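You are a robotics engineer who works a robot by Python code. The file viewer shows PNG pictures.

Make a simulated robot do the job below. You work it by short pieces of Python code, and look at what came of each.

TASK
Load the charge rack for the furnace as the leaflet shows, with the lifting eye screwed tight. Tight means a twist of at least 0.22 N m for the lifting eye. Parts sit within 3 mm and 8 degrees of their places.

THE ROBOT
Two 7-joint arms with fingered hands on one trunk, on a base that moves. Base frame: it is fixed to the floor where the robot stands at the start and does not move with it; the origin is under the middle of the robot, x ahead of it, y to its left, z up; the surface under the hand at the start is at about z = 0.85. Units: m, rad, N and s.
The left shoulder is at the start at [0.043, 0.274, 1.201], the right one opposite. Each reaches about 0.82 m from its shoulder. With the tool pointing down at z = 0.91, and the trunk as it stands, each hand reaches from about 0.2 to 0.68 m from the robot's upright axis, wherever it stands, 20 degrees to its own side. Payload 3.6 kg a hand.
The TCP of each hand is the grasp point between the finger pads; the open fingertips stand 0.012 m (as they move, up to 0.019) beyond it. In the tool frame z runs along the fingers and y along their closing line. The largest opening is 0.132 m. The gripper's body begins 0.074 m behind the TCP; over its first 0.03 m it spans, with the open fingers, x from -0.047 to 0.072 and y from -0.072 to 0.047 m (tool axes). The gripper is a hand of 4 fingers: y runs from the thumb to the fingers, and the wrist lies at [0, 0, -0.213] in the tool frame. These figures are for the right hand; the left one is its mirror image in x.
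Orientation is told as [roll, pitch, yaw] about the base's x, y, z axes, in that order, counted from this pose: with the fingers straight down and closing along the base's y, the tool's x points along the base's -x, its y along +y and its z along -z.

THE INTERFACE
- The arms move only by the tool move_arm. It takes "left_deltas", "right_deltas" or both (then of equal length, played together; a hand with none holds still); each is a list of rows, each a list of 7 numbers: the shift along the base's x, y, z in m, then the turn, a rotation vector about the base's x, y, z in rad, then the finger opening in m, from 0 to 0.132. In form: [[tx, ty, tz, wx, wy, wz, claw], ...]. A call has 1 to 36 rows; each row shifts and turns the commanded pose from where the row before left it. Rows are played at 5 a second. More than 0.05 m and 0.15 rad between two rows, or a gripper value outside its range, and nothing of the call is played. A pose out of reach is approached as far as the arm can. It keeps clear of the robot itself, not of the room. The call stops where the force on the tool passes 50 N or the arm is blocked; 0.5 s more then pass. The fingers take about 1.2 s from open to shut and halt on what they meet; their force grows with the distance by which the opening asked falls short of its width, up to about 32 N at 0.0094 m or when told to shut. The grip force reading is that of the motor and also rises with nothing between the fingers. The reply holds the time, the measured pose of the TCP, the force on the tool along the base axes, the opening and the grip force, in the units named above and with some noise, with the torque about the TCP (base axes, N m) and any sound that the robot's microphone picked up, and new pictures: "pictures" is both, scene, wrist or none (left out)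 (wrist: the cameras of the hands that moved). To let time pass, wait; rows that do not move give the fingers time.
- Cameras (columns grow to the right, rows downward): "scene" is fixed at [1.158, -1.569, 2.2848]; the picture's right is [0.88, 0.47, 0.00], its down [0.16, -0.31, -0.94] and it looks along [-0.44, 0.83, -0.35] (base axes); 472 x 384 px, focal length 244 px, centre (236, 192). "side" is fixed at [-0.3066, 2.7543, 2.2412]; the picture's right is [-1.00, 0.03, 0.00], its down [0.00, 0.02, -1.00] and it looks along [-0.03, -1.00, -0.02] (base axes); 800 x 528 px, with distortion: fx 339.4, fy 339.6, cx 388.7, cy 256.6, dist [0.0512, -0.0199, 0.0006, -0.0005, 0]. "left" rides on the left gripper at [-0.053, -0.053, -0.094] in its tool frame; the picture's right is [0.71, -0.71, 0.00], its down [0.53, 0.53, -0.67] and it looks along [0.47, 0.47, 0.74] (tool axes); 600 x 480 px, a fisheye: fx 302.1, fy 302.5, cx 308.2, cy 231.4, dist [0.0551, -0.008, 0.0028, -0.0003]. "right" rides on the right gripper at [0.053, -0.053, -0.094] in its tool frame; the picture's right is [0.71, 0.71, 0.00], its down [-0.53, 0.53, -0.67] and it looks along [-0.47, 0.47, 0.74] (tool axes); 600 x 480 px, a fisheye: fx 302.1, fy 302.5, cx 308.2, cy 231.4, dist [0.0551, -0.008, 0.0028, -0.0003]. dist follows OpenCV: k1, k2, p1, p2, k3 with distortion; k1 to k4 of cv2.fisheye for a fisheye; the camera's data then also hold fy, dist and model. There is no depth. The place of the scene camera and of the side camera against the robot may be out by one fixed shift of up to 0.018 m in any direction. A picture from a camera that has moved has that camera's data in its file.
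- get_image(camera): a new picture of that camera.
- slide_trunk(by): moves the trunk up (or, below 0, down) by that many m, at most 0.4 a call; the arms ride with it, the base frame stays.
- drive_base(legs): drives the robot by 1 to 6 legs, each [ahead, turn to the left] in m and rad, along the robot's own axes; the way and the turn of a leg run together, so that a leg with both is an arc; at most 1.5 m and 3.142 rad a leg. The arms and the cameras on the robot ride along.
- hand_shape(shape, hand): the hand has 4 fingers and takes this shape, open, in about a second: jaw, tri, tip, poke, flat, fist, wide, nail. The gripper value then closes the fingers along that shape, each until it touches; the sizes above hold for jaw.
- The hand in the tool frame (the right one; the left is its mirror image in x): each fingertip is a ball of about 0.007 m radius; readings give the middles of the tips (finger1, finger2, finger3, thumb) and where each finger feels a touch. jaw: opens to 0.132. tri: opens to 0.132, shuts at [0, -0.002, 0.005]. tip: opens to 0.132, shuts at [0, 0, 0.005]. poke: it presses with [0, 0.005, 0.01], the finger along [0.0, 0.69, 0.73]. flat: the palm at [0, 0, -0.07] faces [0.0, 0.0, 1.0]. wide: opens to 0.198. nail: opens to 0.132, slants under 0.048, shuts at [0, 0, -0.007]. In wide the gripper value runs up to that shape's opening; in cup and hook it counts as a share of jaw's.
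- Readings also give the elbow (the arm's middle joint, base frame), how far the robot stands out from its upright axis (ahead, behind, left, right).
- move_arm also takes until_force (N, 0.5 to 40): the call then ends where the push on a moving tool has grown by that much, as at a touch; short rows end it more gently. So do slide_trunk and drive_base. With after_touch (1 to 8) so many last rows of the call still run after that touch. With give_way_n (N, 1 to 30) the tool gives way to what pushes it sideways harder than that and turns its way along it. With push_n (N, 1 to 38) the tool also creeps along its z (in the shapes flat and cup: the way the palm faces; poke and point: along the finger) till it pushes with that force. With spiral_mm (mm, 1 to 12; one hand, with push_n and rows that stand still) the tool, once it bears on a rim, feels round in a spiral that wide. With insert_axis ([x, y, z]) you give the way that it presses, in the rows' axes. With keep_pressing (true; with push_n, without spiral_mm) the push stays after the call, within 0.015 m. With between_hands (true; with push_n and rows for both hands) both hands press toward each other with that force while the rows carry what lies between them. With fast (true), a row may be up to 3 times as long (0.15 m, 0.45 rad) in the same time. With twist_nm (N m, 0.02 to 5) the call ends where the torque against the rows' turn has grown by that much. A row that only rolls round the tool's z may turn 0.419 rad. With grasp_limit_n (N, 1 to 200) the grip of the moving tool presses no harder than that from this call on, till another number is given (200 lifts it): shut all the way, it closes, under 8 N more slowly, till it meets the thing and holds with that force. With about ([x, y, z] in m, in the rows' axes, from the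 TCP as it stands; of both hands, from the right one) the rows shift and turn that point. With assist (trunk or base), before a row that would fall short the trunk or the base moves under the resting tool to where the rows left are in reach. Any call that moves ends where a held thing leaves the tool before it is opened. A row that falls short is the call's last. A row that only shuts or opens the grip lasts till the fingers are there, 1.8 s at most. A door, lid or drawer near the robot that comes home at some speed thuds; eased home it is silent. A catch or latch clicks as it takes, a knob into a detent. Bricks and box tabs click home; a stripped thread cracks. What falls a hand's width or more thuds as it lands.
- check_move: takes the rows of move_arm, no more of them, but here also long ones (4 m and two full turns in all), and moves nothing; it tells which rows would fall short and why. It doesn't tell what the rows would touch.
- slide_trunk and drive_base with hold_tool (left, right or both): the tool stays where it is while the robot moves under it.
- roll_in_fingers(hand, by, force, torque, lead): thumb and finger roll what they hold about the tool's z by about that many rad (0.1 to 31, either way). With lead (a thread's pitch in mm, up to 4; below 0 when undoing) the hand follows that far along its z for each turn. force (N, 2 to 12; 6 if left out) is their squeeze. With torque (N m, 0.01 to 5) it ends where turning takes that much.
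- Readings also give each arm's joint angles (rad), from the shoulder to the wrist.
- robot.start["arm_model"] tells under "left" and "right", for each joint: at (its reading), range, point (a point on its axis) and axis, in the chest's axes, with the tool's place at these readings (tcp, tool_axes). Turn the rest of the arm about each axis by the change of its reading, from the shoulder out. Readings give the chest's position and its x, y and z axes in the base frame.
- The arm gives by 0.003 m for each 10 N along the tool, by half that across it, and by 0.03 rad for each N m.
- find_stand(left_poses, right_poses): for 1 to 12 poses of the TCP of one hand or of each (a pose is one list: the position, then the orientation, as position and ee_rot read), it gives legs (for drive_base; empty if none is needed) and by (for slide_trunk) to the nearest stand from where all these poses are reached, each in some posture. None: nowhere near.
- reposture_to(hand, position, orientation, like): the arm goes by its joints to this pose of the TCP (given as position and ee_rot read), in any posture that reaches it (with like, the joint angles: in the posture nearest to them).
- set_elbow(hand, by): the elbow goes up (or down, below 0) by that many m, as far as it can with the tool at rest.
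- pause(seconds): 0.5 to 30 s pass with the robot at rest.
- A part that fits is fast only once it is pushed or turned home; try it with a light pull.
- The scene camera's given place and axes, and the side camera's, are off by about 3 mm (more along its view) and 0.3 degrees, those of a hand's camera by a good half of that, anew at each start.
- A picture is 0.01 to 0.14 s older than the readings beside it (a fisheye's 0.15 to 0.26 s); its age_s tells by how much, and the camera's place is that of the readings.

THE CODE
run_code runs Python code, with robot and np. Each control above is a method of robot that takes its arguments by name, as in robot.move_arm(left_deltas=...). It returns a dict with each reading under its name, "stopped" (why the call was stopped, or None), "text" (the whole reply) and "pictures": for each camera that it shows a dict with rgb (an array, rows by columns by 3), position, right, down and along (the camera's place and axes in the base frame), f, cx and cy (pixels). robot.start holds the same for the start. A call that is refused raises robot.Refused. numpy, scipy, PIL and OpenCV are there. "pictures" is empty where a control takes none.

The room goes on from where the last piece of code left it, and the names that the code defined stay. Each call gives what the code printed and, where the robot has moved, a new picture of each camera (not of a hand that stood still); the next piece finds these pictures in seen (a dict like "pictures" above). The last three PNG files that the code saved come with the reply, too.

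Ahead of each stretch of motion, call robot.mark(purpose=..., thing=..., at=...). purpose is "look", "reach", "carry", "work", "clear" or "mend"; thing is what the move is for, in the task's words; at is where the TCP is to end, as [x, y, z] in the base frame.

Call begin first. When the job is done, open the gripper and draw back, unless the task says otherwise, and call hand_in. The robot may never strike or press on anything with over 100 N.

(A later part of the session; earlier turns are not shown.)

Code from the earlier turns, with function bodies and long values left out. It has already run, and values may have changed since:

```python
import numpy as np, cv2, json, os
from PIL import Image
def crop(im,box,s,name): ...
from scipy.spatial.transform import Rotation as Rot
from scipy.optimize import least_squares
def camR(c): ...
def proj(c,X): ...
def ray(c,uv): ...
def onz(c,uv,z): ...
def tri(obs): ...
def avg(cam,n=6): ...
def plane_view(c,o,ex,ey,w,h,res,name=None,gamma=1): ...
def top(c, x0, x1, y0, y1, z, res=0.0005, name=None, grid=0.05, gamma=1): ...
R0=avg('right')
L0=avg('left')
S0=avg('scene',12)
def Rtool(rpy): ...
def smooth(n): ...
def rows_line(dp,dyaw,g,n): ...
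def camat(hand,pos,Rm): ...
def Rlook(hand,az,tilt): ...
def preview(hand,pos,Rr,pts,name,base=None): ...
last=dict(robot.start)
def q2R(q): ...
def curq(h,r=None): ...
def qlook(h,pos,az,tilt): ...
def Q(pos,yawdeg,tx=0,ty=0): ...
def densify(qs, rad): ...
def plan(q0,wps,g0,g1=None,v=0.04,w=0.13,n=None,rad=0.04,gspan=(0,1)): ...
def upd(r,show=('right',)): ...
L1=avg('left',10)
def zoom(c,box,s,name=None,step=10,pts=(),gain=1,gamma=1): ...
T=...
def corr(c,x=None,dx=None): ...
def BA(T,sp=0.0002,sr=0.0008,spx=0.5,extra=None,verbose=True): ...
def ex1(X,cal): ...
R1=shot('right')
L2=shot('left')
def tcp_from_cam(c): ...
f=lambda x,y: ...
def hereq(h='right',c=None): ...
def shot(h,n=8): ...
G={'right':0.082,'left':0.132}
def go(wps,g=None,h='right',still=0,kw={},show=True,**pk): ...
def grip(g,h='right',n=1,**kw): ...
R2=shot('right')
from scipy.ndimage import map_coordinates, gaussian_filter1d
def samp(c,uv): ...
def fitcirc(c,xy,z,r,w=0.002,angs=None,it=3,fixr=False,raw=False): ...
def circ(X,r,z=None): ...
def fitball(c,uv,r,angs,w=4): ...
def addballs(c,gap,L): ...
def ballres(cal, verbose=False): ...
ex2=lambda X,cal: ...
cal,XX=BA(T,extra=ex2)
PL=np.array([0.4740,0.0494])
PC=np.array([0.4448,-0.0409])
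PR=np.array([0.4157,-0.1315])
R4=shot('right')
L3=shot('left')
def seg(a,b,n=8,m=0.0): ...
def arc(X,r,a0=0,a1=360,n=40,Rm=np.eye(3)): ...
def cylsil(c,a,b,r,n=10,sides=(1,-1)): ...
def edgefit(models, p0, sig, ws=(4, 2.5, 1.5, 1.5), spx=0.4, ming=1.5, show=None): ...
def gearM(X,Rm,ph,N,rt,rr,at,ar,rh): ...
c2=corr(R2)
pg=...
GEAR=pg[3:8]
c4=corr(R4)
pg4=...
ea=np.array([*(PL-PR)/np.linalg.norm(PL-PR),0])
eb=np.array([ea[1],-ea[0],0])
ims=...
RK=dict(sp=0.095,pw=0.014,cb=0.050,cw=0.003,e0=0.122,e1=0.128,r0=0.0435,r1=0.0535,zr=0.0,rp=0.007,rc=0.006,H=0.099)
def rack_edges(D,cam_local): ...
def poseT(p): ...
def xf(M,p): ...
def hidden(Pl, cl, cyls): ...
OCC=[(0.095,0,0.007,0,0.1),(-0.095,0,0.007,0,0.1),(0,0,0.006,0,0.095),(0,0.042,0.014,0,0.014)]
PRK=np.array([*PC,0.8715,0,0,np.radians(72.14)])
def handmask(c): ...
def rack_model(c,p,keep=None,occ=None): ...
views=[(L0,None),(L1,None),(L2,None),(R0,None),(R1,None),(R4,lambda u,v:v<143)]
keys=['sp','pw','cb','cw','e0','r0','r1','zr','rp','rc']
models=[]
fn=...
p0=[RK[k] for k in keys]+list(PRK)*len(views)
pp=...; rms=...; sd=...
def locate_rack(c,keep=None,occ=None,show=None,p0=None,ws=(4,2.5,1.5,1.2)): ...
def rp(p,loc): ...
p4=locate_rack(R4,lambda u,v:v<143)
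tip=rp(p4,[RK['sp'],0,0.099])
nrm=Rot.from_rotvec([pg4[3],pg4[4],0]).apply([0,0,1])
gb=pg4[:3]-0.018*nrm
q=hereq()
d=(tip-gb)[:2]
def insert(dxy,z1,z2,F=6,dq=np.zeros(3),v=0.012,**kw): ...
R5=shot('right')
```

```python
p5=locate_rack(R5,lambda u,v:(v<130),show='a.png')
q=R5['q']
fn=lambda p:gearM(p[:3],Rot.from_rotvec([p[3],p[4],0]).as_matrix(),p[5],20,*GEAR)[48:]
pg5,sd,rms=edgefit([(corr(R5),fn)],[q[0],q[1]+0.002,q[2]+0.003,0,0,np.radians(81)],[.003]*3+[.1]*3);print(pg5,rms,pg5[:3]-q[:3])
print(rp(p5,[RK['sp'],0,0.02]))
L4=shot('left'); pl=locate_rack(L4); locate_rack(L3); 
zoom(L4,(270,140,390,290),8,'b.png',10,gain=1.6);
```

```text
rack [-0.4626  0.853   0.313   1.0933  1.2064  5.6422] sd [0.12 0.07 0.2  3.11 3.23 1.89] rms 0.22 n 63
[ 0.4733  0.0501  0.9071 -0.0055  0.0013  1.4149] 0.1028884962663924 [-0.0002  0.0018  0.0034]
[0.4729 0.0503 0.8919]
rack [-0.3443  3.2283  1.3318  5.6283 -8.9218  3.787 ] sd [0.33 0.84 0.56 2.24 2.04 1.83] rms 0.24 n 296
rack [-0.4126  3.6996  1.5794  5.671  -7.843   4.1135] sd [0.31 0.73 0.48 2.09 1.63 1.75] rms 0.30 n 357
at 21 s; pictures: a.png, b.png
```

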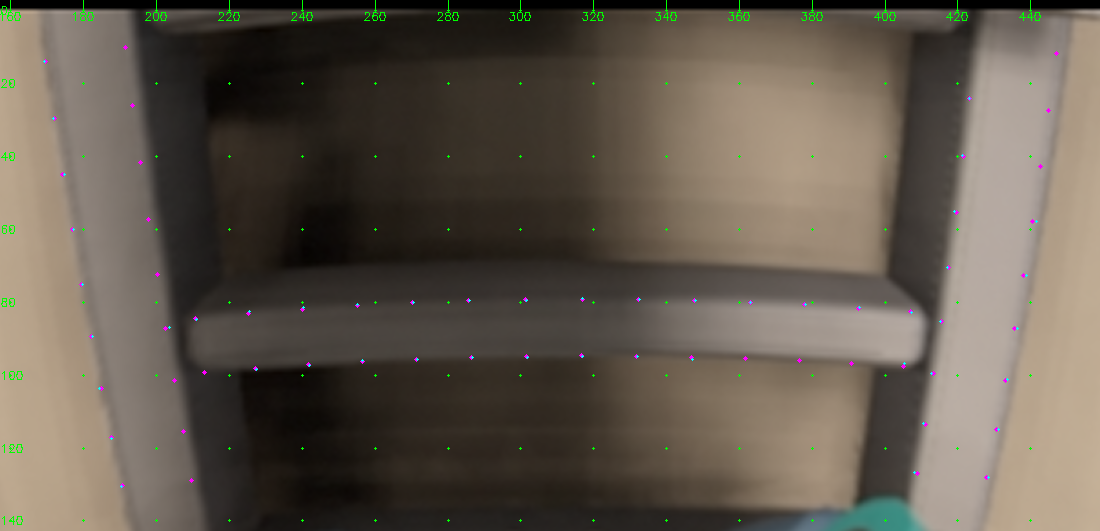

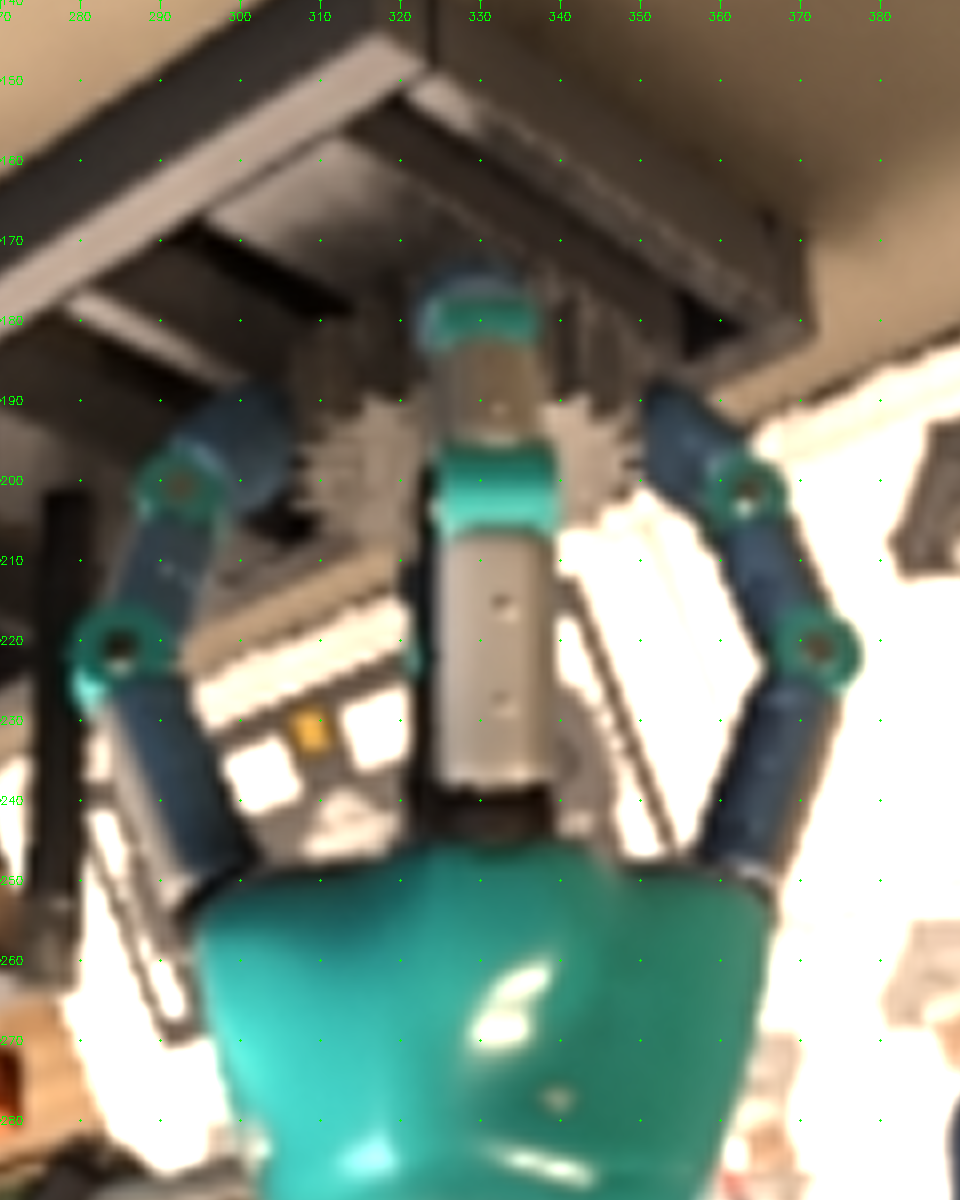

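```python
print('gear2',onz(corr(L1),(16.5,167.3),0.8734),'sp2',onz(corr(L1),(24.5,183),0.870))
zoom(S0,(170,290,270,365),13,'a.png',10)
zoom(L1,(0,95,100,230),9,'b.png',10,gain=1.6);
```

```text
gear2 [ 0.3449 -0.5235  0.8734] sp2 [ 0.3705 -0.6016  0.87  ]
at 21 s; pictures: a.png, b.png
```

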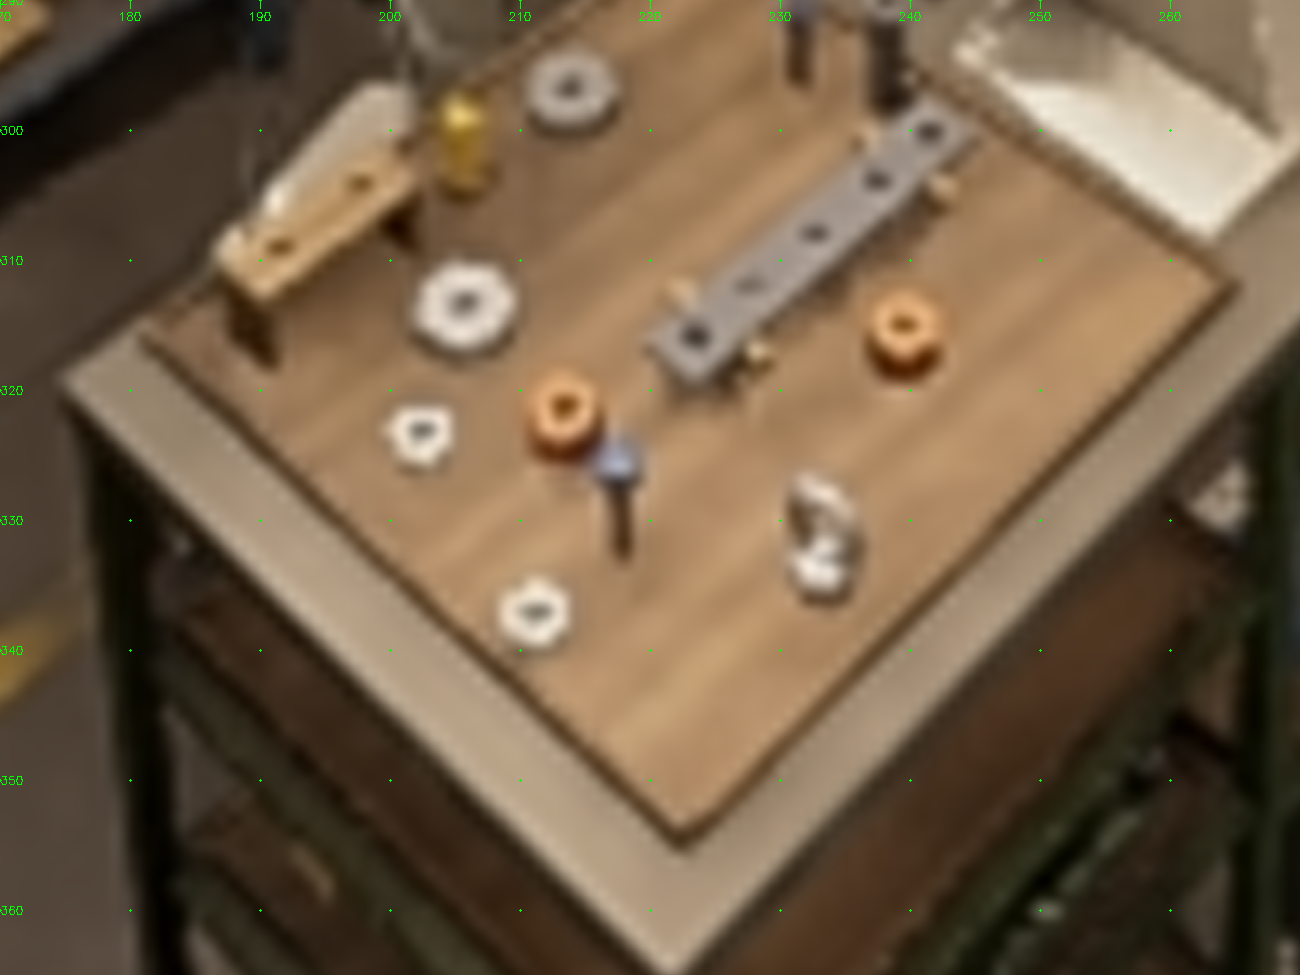

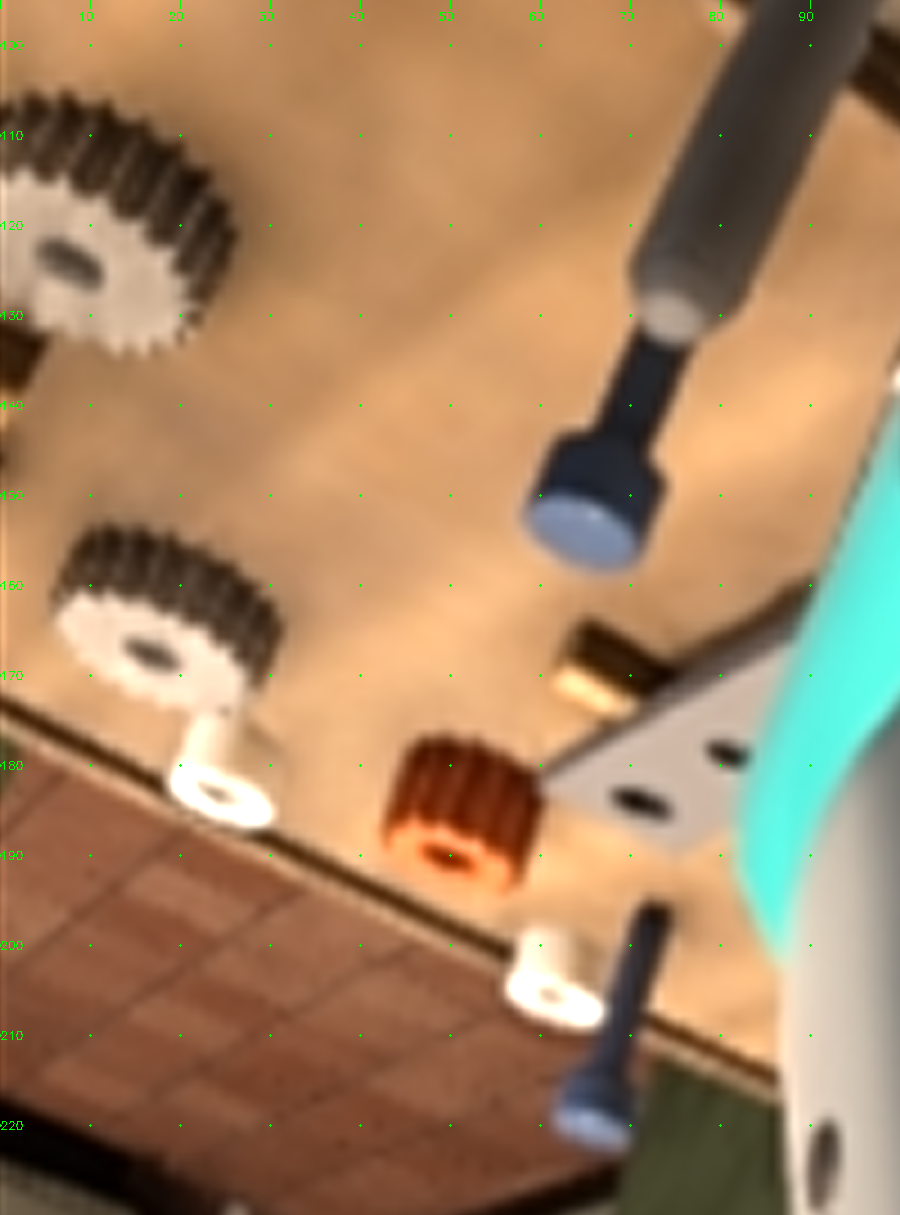

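```python
def release(g,dp=(0,0,0),h='right'):
    G[h]=g; r=robot.move_arm(**{h+'_deltas':[[*map(float,dp),0,0,0,g],[0,0,0,0,0,0,g]]}); upd(r,(h,))
    extra=[l for l in r['text'].split('\n') if l.split(':')[0] not in last]
    if extra: print('  ',extra)
    return r
robot.mark(purpose='clear',thing='first large gear',at=[0.473,0.048,1.01])
release(0.074,(-0.001,0,-0.001))
L5=shot('left',3); zoom(L5,(270,140,390,290),6,'b.png',10,gain=1.6)
q=hereq()
robot.mark(purpose='reach',thing='second large gear',at=[0.345,-0.5235,0.872])
r=go([Q([q[0],q[1],1.02],27),Q([0.37,-0.25,1.02],27),Q([0.345,-0.5235,1.01],27),Q([0.345,-0.5235,0.955],27)],rad=[0.025,0.1,0.05],v=0.045)
R6=shot('right'); zoom(R6,(0,0,600,400),2.4,'a.png',50)
L6=shot('left'); zoom(L6,(190,120,390,290),6,'c.png',10,gain=1.4);
```

```text
right p [0.4747 0.0473 0.9028] tilt [-0.001  0.003] yaw 27.0 F [0.4, 0.1, -0.3] T [-0.02, 0.03, 0.0] gap 0.0641 gf 0.1 | stop: None t 21.8
right p [ 0.3428 -0.526   0.9529] tilt [-0.001 -0.002] yaw 27.0 F [0.5, 0.0, 0.3] T [-0.02, 0.03, -0.04] gap 0.0731 gf 0.0 | stop: None t 26.2
   n 19 cam-tcp [ 0.3437 -0.5269  0.9518] err mm [-1.3 -3.4 -3.2] tilt [-0.0005 -0.001 ]
at 26 s; pictures: scene, right, side, b.png, a.png, c.png
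```

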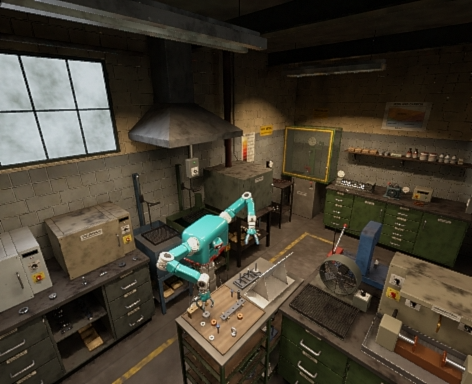

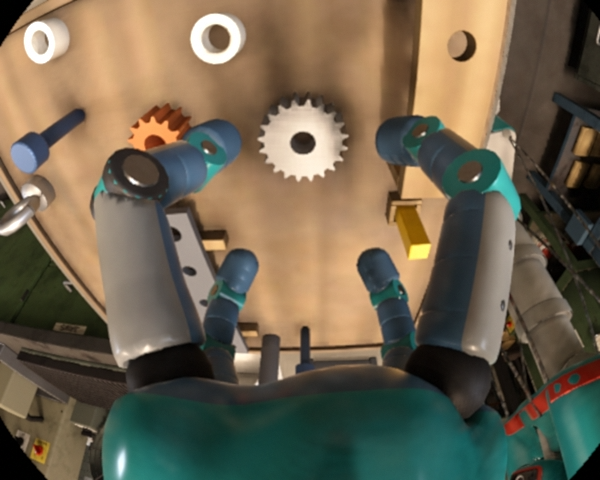

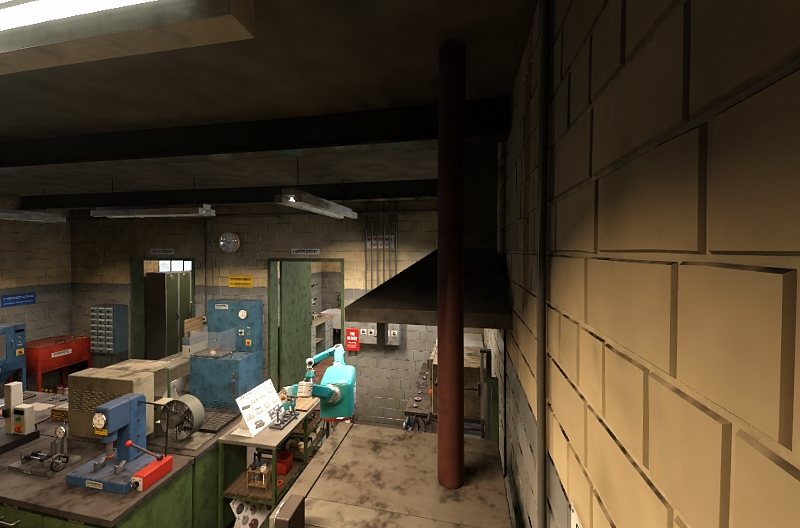

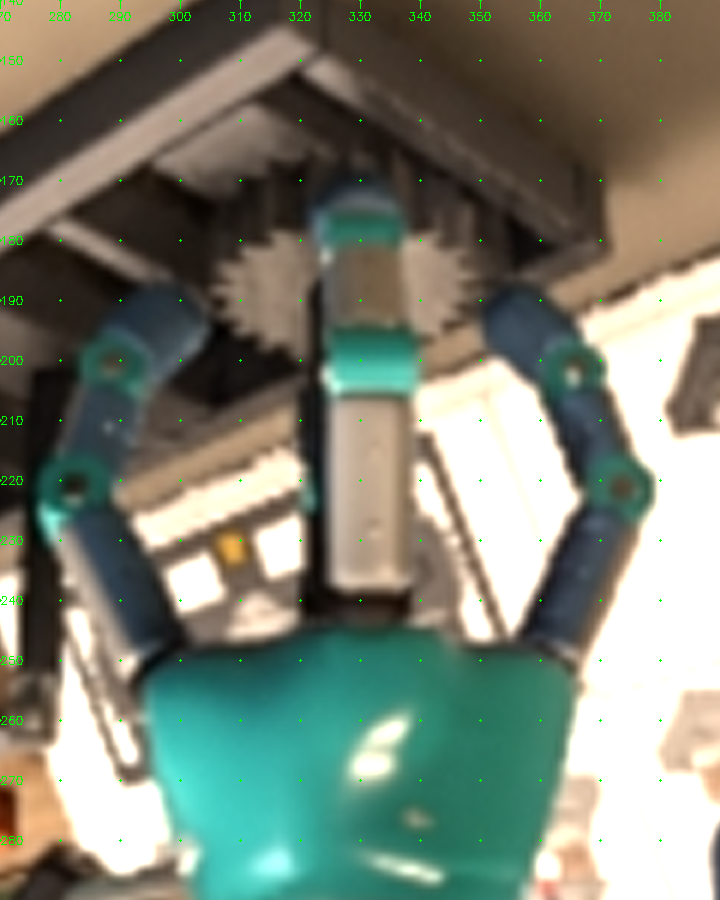

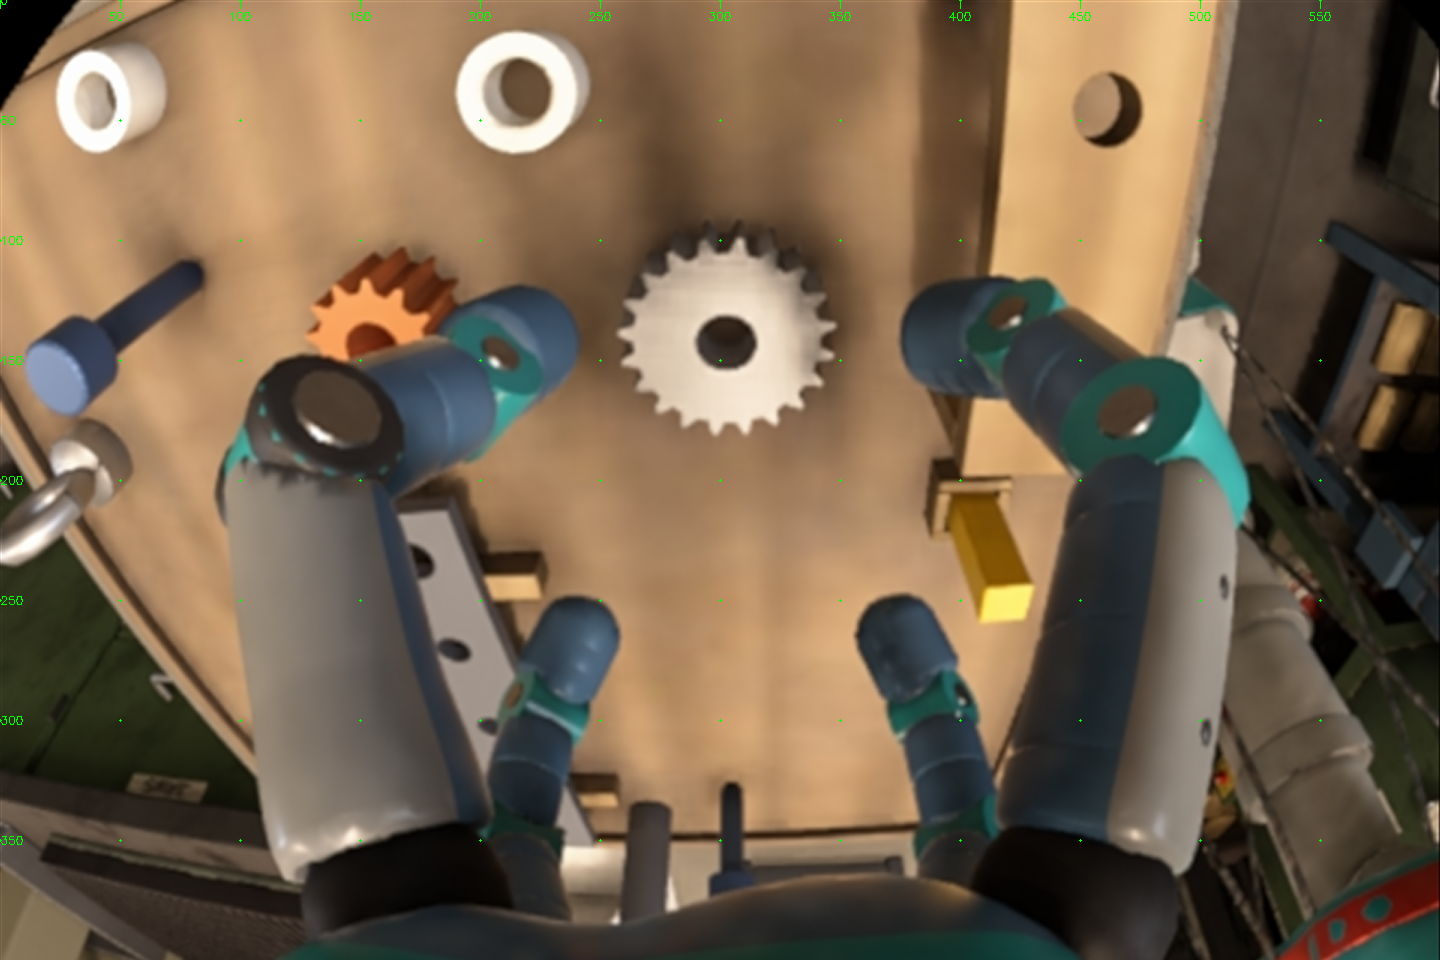

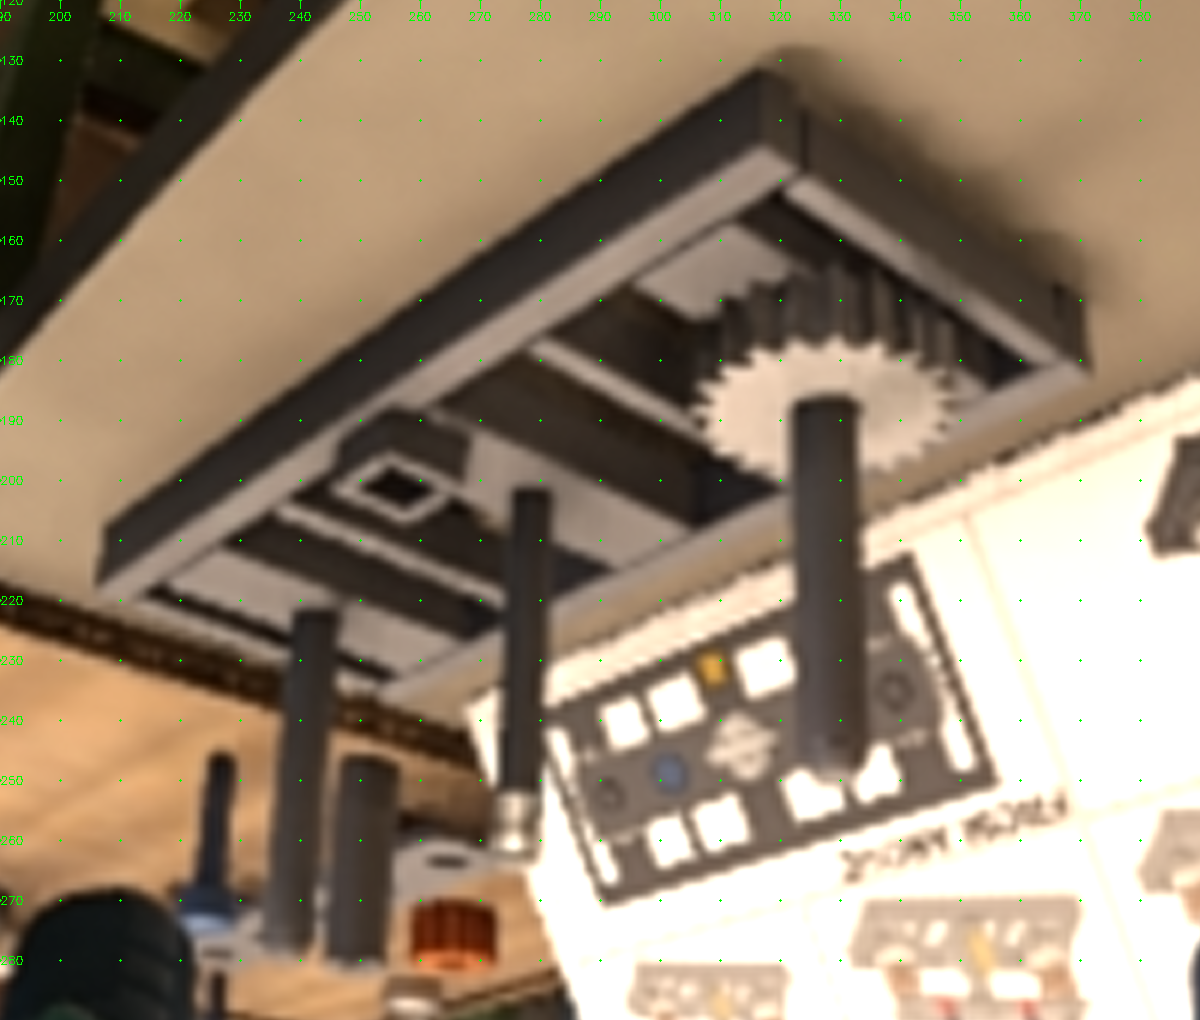

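```python
c6=corr(R6)
fn=lambda p:gearM(p[:3],np.eye(3),p[3],20,*GEAR)
x0=onz(c6,(302.5,142.3),0.8734)
pg6,sd,rms=edgefit([(c6,fn)],[*x0,np.radians(81)],[.003]*3+[.1],show=['a.png']);print(pg6,rms)
K=[(XX['gear1'],(213.9,296.8)),(pg6[:3],(205.8,313.2)),(XX['cop1'],(213.4,321.2)),(XX['cop2'],(239.5,314.9)),(XX['sp1'],(211.2,337)),(XX['barhole5'],(223.5,315.8)),(XX['pin2'],(217.4,325.2))]
S1=dict(S0); s=least_squares(lambda p:np.concatenate([proj({**S0,'position':S0['position']+p},X)-uv for X,uv in K]+[p/0.05]),np.zeros(3)); S1['position']=S0['position']+s.x; print(s.x,np.round(s.fun,2))
print('stand hole',tri([(S1,(191.6,309)),(c6,(461.5,45.5))]))
print('coupon top',tri([(S1,(205.3,298.8)),(c6,(418.7,251))]))
print('sp2',tri([(corr(L1),(24.5,183)),(c6,(213.5,39.5))]),'sp1',tri([(corr(R0),T['sp1'][1][1]),(c6,(39.2,42))]))
print('pin2',tri([(corr(R0),T['pin2'][1][1]),(c6,(23,156.5))]))
```

```text
[ 0.3478 -0.5239  0.8734  1.4437] 0.10241129003874155
[-0.0086 -0.014  -0.01  ] [ 0.06 -0.02 -0.01  0.3   0.05  0.01 -0.14 -0.07 -0.05  0.17 -0.16 -0.14  0.21 -0.21 -0.17 -0.28 -0.2 ]
stand hole (array([ 0.2608, -0.5675,  0.9118]), [array([0.1, 0. ]), array([ 1.1, -0.1])])
coupon top (array([ 0.2929, -0.4468,  0.9121]), [array([0. , 0.2]), array([1.7, 1.8])])
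sp2 (array([ 0.3716, -0.5987,  0.8714]), [array([0.3, 0.3]), array([ 1.9, -0.6])]) sp1 (array([ 0.4812, -0.6583,  0.8685]), [array([ 0.3, -0. ]), array([-0.6, -0.2])])
pin2 (array([ 0.4952, -0.6005,  0.9177]), [array([-0.,  0.]), array([0.1, 0. ])])
at 26 s; pictures: a.png
```

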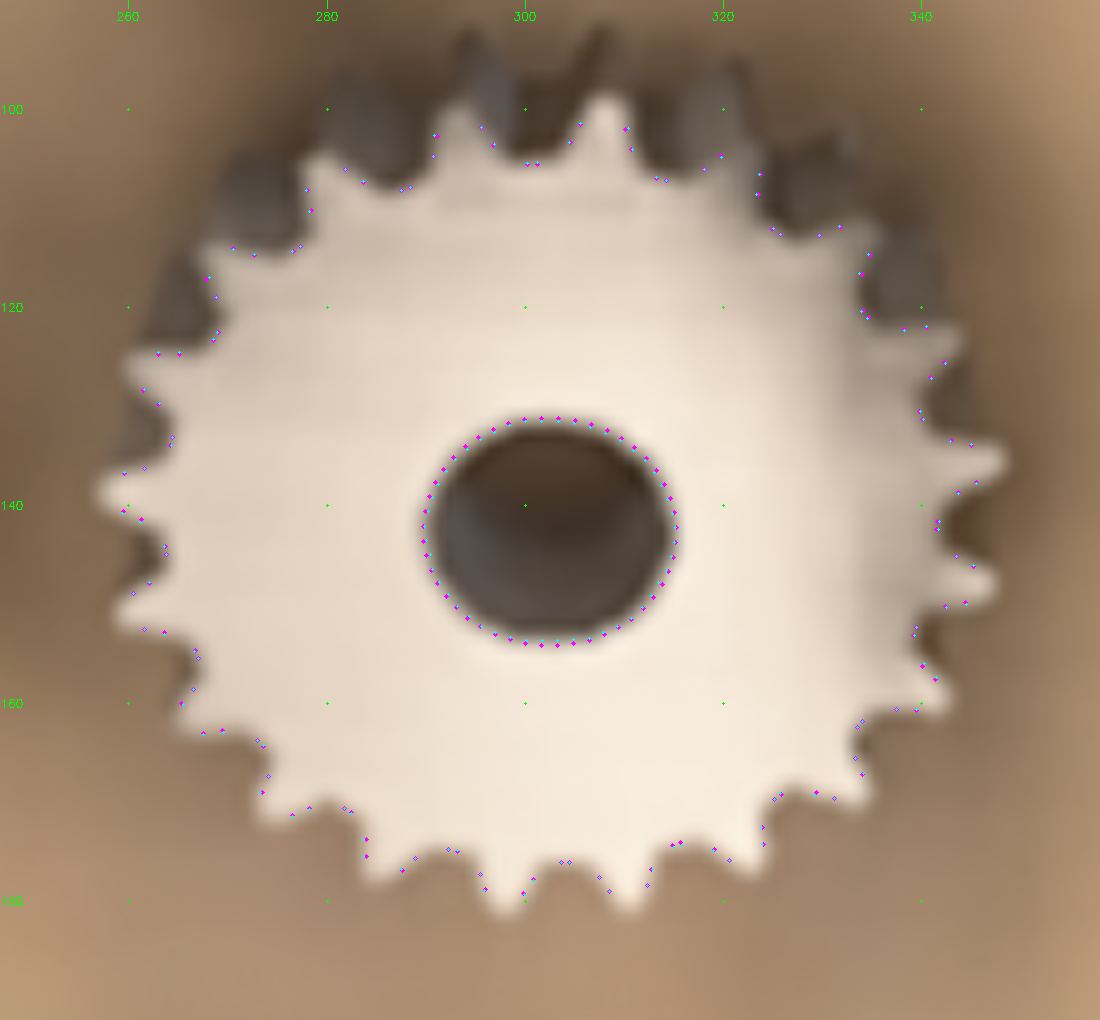

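```python
zoom(R6,(370,0,530,280),5,'a.png',20)
g=pg6[:3]
for z in(0.910,0.914):
  for uv in((422.5,10),(418.5,60),(414.5,105),(402,196)):
    X=onz(c6,uv,z); print(z,uv,X,'along %.4f lateral %.4f'%((X-g)@ea,(X-g)@eb))
c=corr(L5); q=np.array([0.4738,0.0483,0.9028])
for uv in((282.3,221),(373.7,221),(288.5,200.3),(365.5,200.7)):
    d=ray(c,uv); n_=np.array([np.cos(np.radians(117)),np.sin(np.radians(117)),0]); t=((q+0.009*n_-c['position'])@n_)/(d@n_); X=c['position']+t*d-q
    print(X@np.array([np.cos(np.radians(27)),np.sin(np.radians(27)),0]),X[2])
```

```text
0.91 (422.5, 10) [ 0.2756 -0.5851  0.91  ] along -0.0804 lateral -0.0499
0.91 (418.5, 60) [ 0.2814 -0.5643  0.91  ] along -0.0588 lateral -0.0508
0.91 (414.5, 105) [ 0.2865 -0.544   0.91  ] along -0.0380 lateral -0.0522
0.91 (402, 196) [ 0.2997 -0.4941  0.91  ] along 0.0136 lateral -0.0549
0.914 (422.5, 10) [ 0.277  -0.5855  0.914 ] along -0.0804 lateral -0.0485
0.914 (418.5, 60) [ 0.2825 -0.5653  0.914 ] along -0.0595 lateral -0.0494
0.914 (414.5, 105) [ 0.2875 -0.5456  0.914 ] along -0.0392 lateral -0.0507
0.914 (402, 196) [ 0.3003 -0.4973  0.914 ] along 0.0107 lateral -0.0533
-0.05215589659575124 0.03646363254225449
0.05461302170639326 0.03625379328314349
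-0.04571307302217922 0.008804295056439315
0.04719478534356603 0.008881689158902861
at 26 s; pictures: a.png
```

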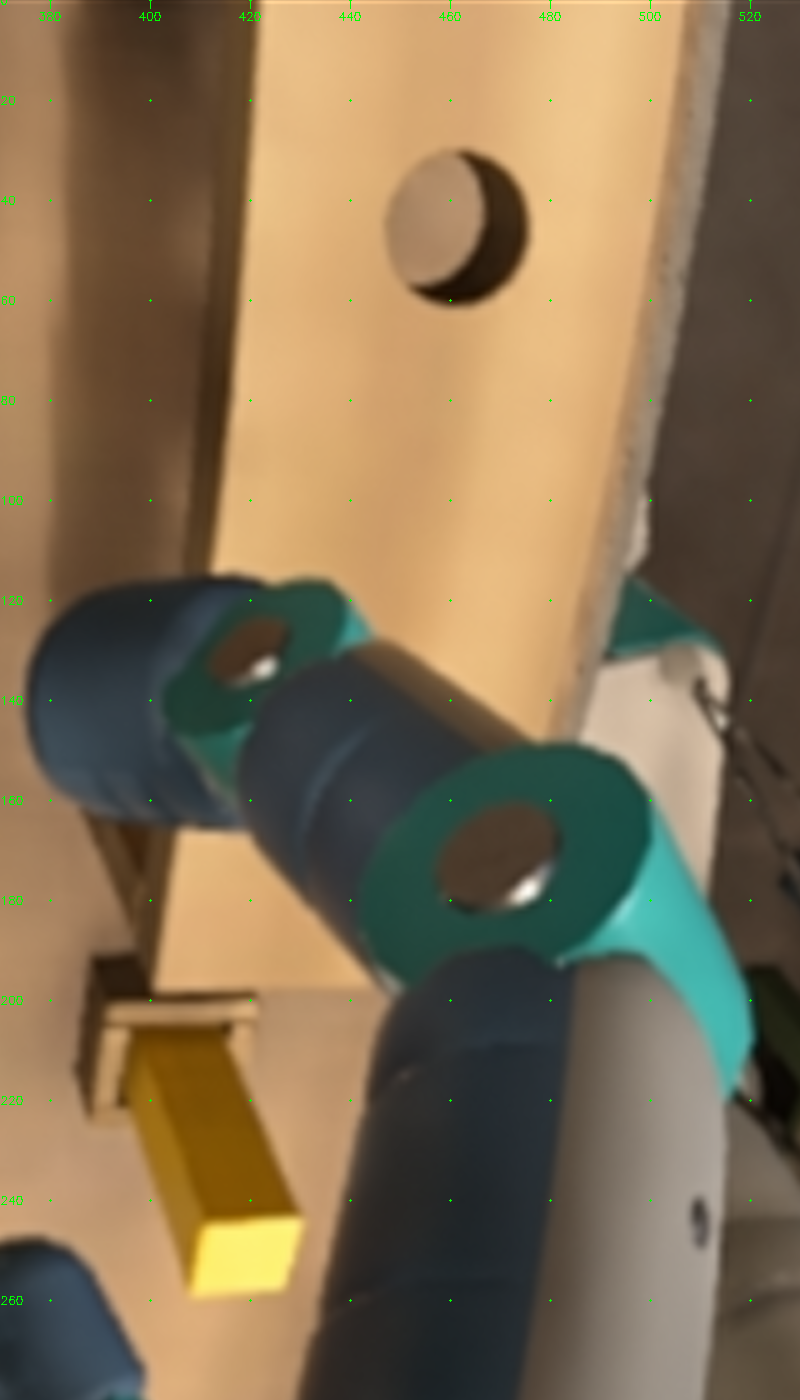

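```python
def grab(qt,gopen,F=20,v=0.025,via=[]):
    q0=hereq(); rows=plan(q0,via+[qt],G['right'],gopen,v=v,gspan=(0,0.5),rad=0.02)+[[0,0,0,0,0,0,gopen],[0,0,0,0,0,0,0.0]]
    r=upd(robot.move_arm(right_deltas=rows,grasp_limit_n=F)); G['right']=0.0
    print('  tips',r['right_fingertips'],'touch',r.get('right_touch'))
    extra=[l for l in r['text'].split('\n') if l.split(':')[0] not in last]
    if extra: print('  ',extra)
    print('  cam-tcp',hereq()[:3]); return r
r=grab(Q([0.3478,-0.5239,0.8725],34),0.070)
R7=shot('right');q=R7['q']
fn=lambda p:gearM(p[:3],Rot.from_rotvec([p[3],p[4],0]).as_matrix(),p[5],20,*GEAR)
pg7,sd,rms=edgefit([(corr(R7),fn)],[q[0],q[1]+0.001,q[2]+0.003,0,0,1.4437],[.003]*3+[.1]*3,ws=(6,4,2.5,1.5,1.5));print(pg7,rms,pg7[:3]-q[:3])
```

```text
right p [ 0.3463 -0.5205  0.8747] tilt [ 0.005 -0.002] yaw 33.9 F [1.3, 0.1, 0.4] T [0.01, 0.01, 0.02] gap 0.0486 gf 18.3 | stop: None t 29.0
  tips [[0.0338, -0.0005, 0.0046], [0.0003, 0.0307, 0.0052], [-0.0289, 0.0001, 0.005], [0.0003, -0.0317, 0.0061]] touch [[0.0275, -0.0001, 0.0056], [-0.0001, 0.0251, 0.0058], [-0.0242, -0.0003, 0.0049], [0.0005, -0.0272, 0.0053]]
  cam-tcp [ 0.3492 -0.5217  0.8736]
[ 0.3483 -0.5232  0.8755 -0.0012  0.0004  1.4459] 0.10022622518296138 [-0.001  -0.0015  0.0019]
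at 29 s; pictures: scene, right, side
```

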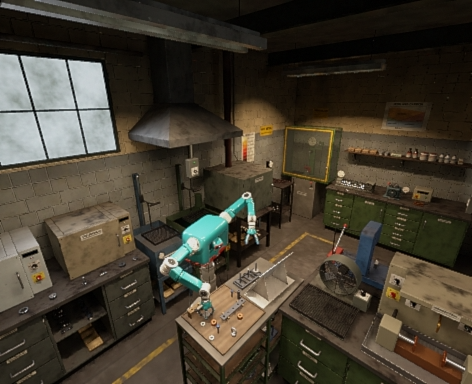

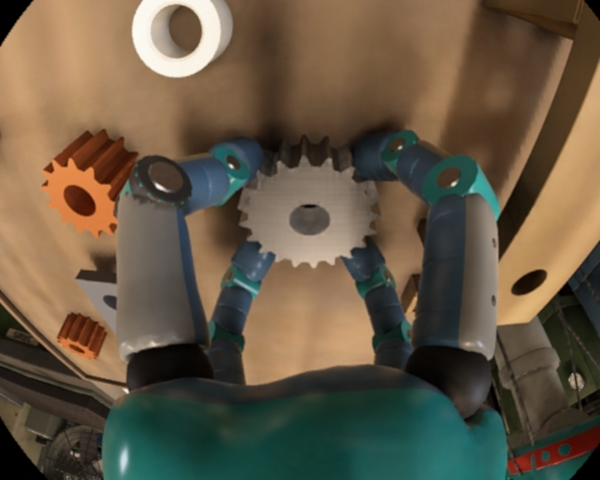

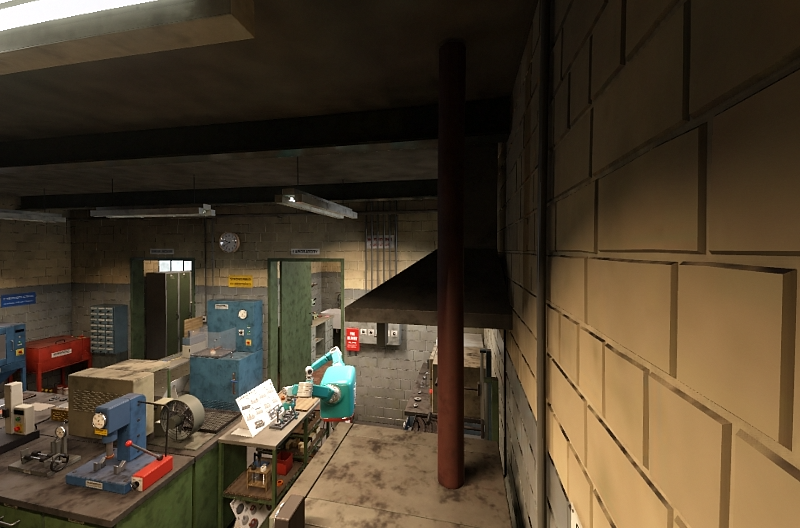

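```python
robot.mark(purpose='carry',thing='second large gear',at=[0.4157,-0.1315,0.903])
q=hereq()
r=go([Q([q[0],q[1],0.99],34),Q([0.385,-0.3,1.02],30),Q([*PR,1.02],27),Q([*PR,0.998],27)],rad=[0.05,0.08,0.02],v=0.045)
R8=shot('right');L7=shot('left');q=R8['q']
pg8,sd,rms=edgefit([(corr(R8),fn)],[*(q[:3]+pg7[:3]-R7['q'][:3]),0,0,1.4437-np.radians(7)],[.003]*3+[.1]*3,ws=(6,4,2.5,1.5,1.5));print(pg8,rms,pg8[:3]-q[:3])
OCC.append((0.095,0,0.028,0,0.018))
p8=locate_rack(R8,lambda u,v:v<135,show='a.png')
tip=rp(p8,[-RK['sp'],0,0.099]); gb=pg8[:3]-0.018*Rot.from_rotvec([pg8[3],pg8[4],0]).apply([0,0,1]); print(tip,gb,tip-gb)
zoom(L7,(190,200,300,330),8,'b.png',10,gain=1.5);
```

```text
right p [ 0.4115 -0.1327  1.0019] tilt [-0.001  0.   ] yaw 27.5 F [-0.2, -0.7, -2.5] T [-0.01, 0.01, -0.02] gap 0.0472 gf 19.4 | stop: None t 32.3
   n 14 cam-tcp [ 0.4122 -0.132   1.0017] err mm [-3.5 -0.5  3.7] tilt [-0.0024  0.0001]
[ 0.411  -0.1333  1.0041  0.0019  0.0012  1.3394] 0.1015928124369901 [-0.0012 -0.0013  0.0024]
rack [-1.2104  0.0964  0.4516 -1.2891 -2.0142  5.5734] sd [0.28 0.15 0.46 3.2  2.45 2.81] rms 0.28 n 86
[ 0.4148 -0.1311  0.971 ] [ 0.411  -0.1333  0.9861] [ 0.0038  0.0022 -0.0151]
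at 32 s; pictures: scene, right, side, a.png, b.png
```

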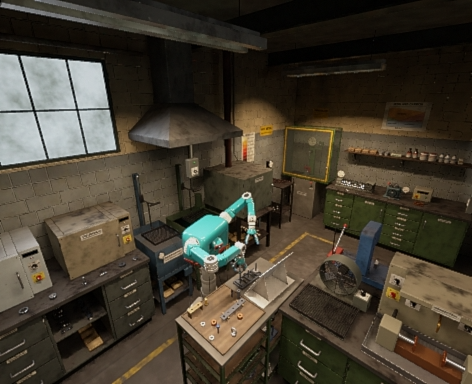

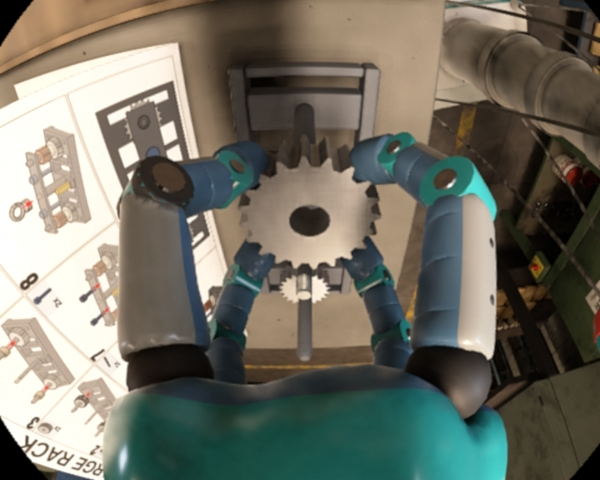

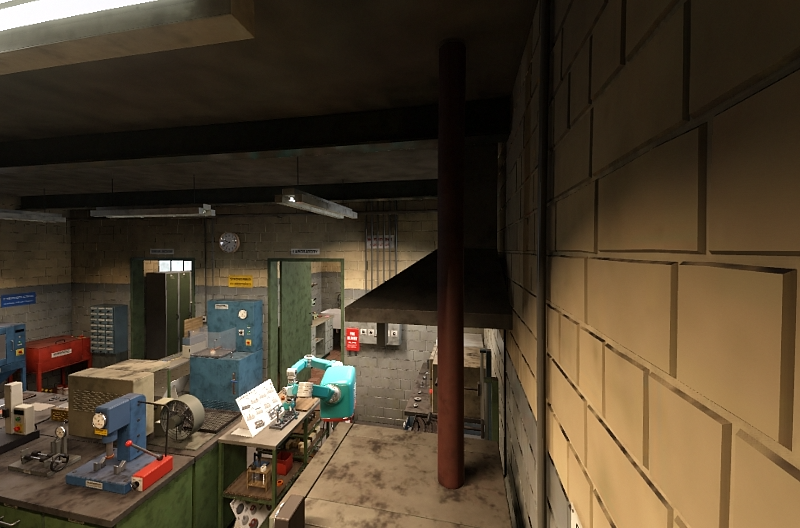

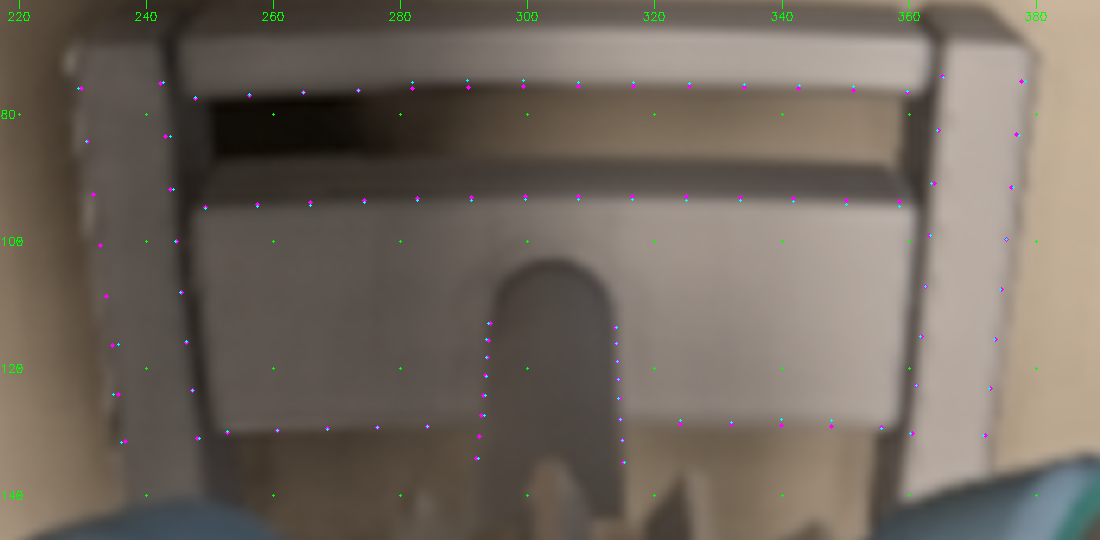

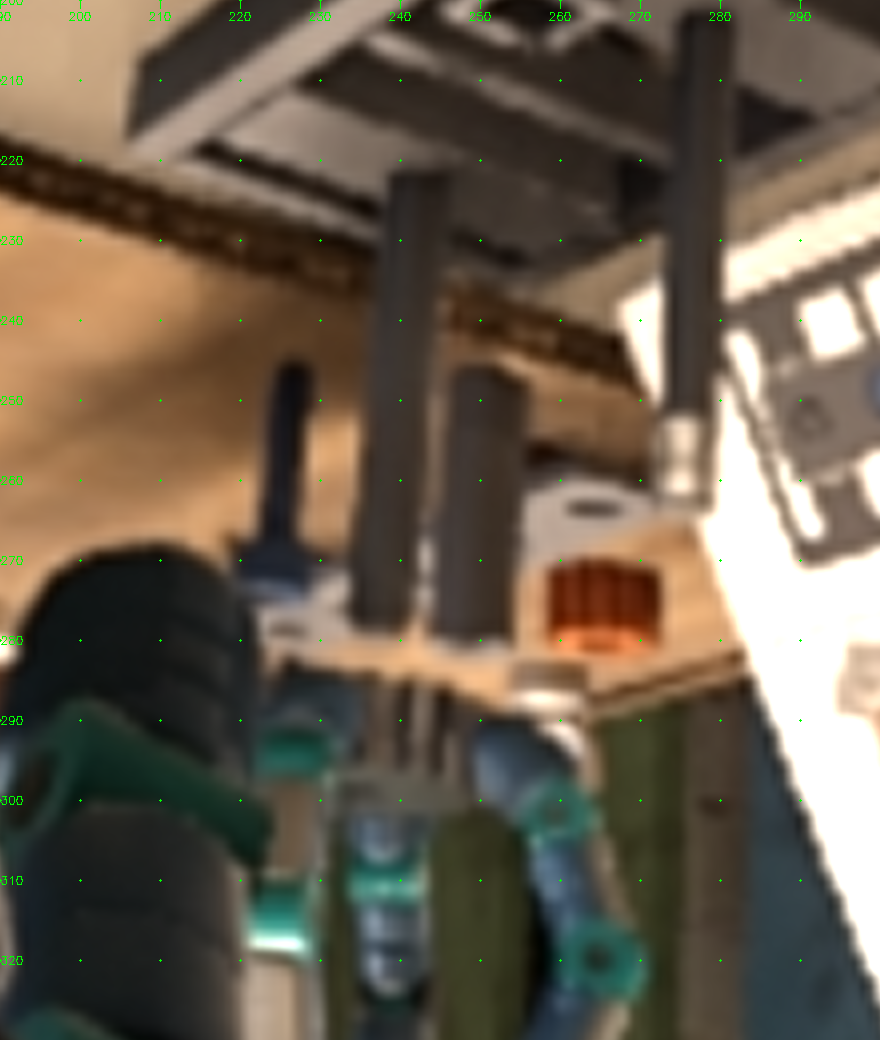

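```python
for i in range(3):
    r=robot.get_image(camera='right'); print(r['text'][:200],r['taken']); print(hereq())
print(R8['q'])
print(open('now.json').read()[:1500])
print(last['chest position'],last['right_joint angles'],last['right_elbow'])
```

```text
taken 
[ 0.4122 -0.132   1.0017 -0.0024  0.0001  0.4782]
taken 
[ 0.4122 -0.132   1.0017 -0.0024  0.0001  0.4782]
taken 
[ 0.4122 -0.132   1.0017 -0.0024  0.0001  0.4782]
[ 0.4122 -0.132   1.0017 -0.0024  0.0001  0.4782]
{"scene": "pics/199_scene", "right": "pics/199_right", "left": "pics/199_left", "side": "pics/199_side"}
[0.0054, 0.0006, 1.1696] [1.513, 0.838, -1.251, 1.911, -1.484, 1.564, 2.473] [0.3292, -0.408, 1.2196]
at 32 s; pictures: none, as the robot has not moved
```

```python
def gearoff(c,pprev,qprev,side):
    q=c['q']
    pg,sd,rms=edgefit([(corr(c),lambda p:gearM(p[:3],Rot.from_rotvec([p[3],p[4],0]).as_matrix(),p[5],20,*GEAR))],[*(q[:3]+pprev[:3]-qprev[:3]),*pprev[3:]],[.003]*3+[.1]*3)
    p=locate_rack(c,lambda u,v:v<135)
    tip=rp(p,[side*RK['sp'],0,0.099]); gb=pg[:3]-0.018*Rot.from_rotvec([pg[3],pg[4],0]).apply([0,0,1]); print(tip,gb,tip-gb); return tip-gb
q=hereq(); a=q.copy(); a[:3]+=[0.003,0.002,-0.009]; a[5]=np.radians(27.2)
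go([a],v=0.008)
R9=shot('right',5); d=gearoff(R9,pg8,R8['q'],-1)
if np.linalg.norm(d[:2])<0.003 and d[2]<-0.001:
    r=insert(d[:2],R9['q'][2]-0.003,0.903)
    R10=shot('right',5)
```

```text
right p [ 0.4152 -0.1306  0.9923] tilt [-0.002  0.001] yaw 26.9 F [-0.8, 0.4, -2.6] T [-0.01, 0.01, -0.04] gap 0.0472 gf 19.9 | stop: None t 33.4
   n 3 cam-tcp [ 0.4165 -0.1299  0.9908] err mm [ 1.3  0.1 -1.9] tilt [-0.0018  0.0014]
rack [-0.3391 -0.7146  0.3092 -0.3581 -1.2128  7.7702] sd [0.25 0.13 0.42 2.91 2.5  2.61] rms 0.28 n 84
[ 0.416  -0.132   0.9708] [ 0.4153 -0.1312  0.9753] [ 0.0007 -0.0008 -0.0045]
right p [ 0.4169 -0.1297  0.9029] tilt [-0.004  0.   ] yaw 26.9 F [-1.3, -3.1, -1.2] T [0.02, 0.02, 0.03] gap 0.0476 gf 20.0 | stop: None t 37.5
   n 10 cam-tcp [ 0.4181 -0.1298  0.9034] err mm [0.9 0.9 0.4] tilt [-0.0014  0.0002]
at 38 s; pictures: scene, right, side
```

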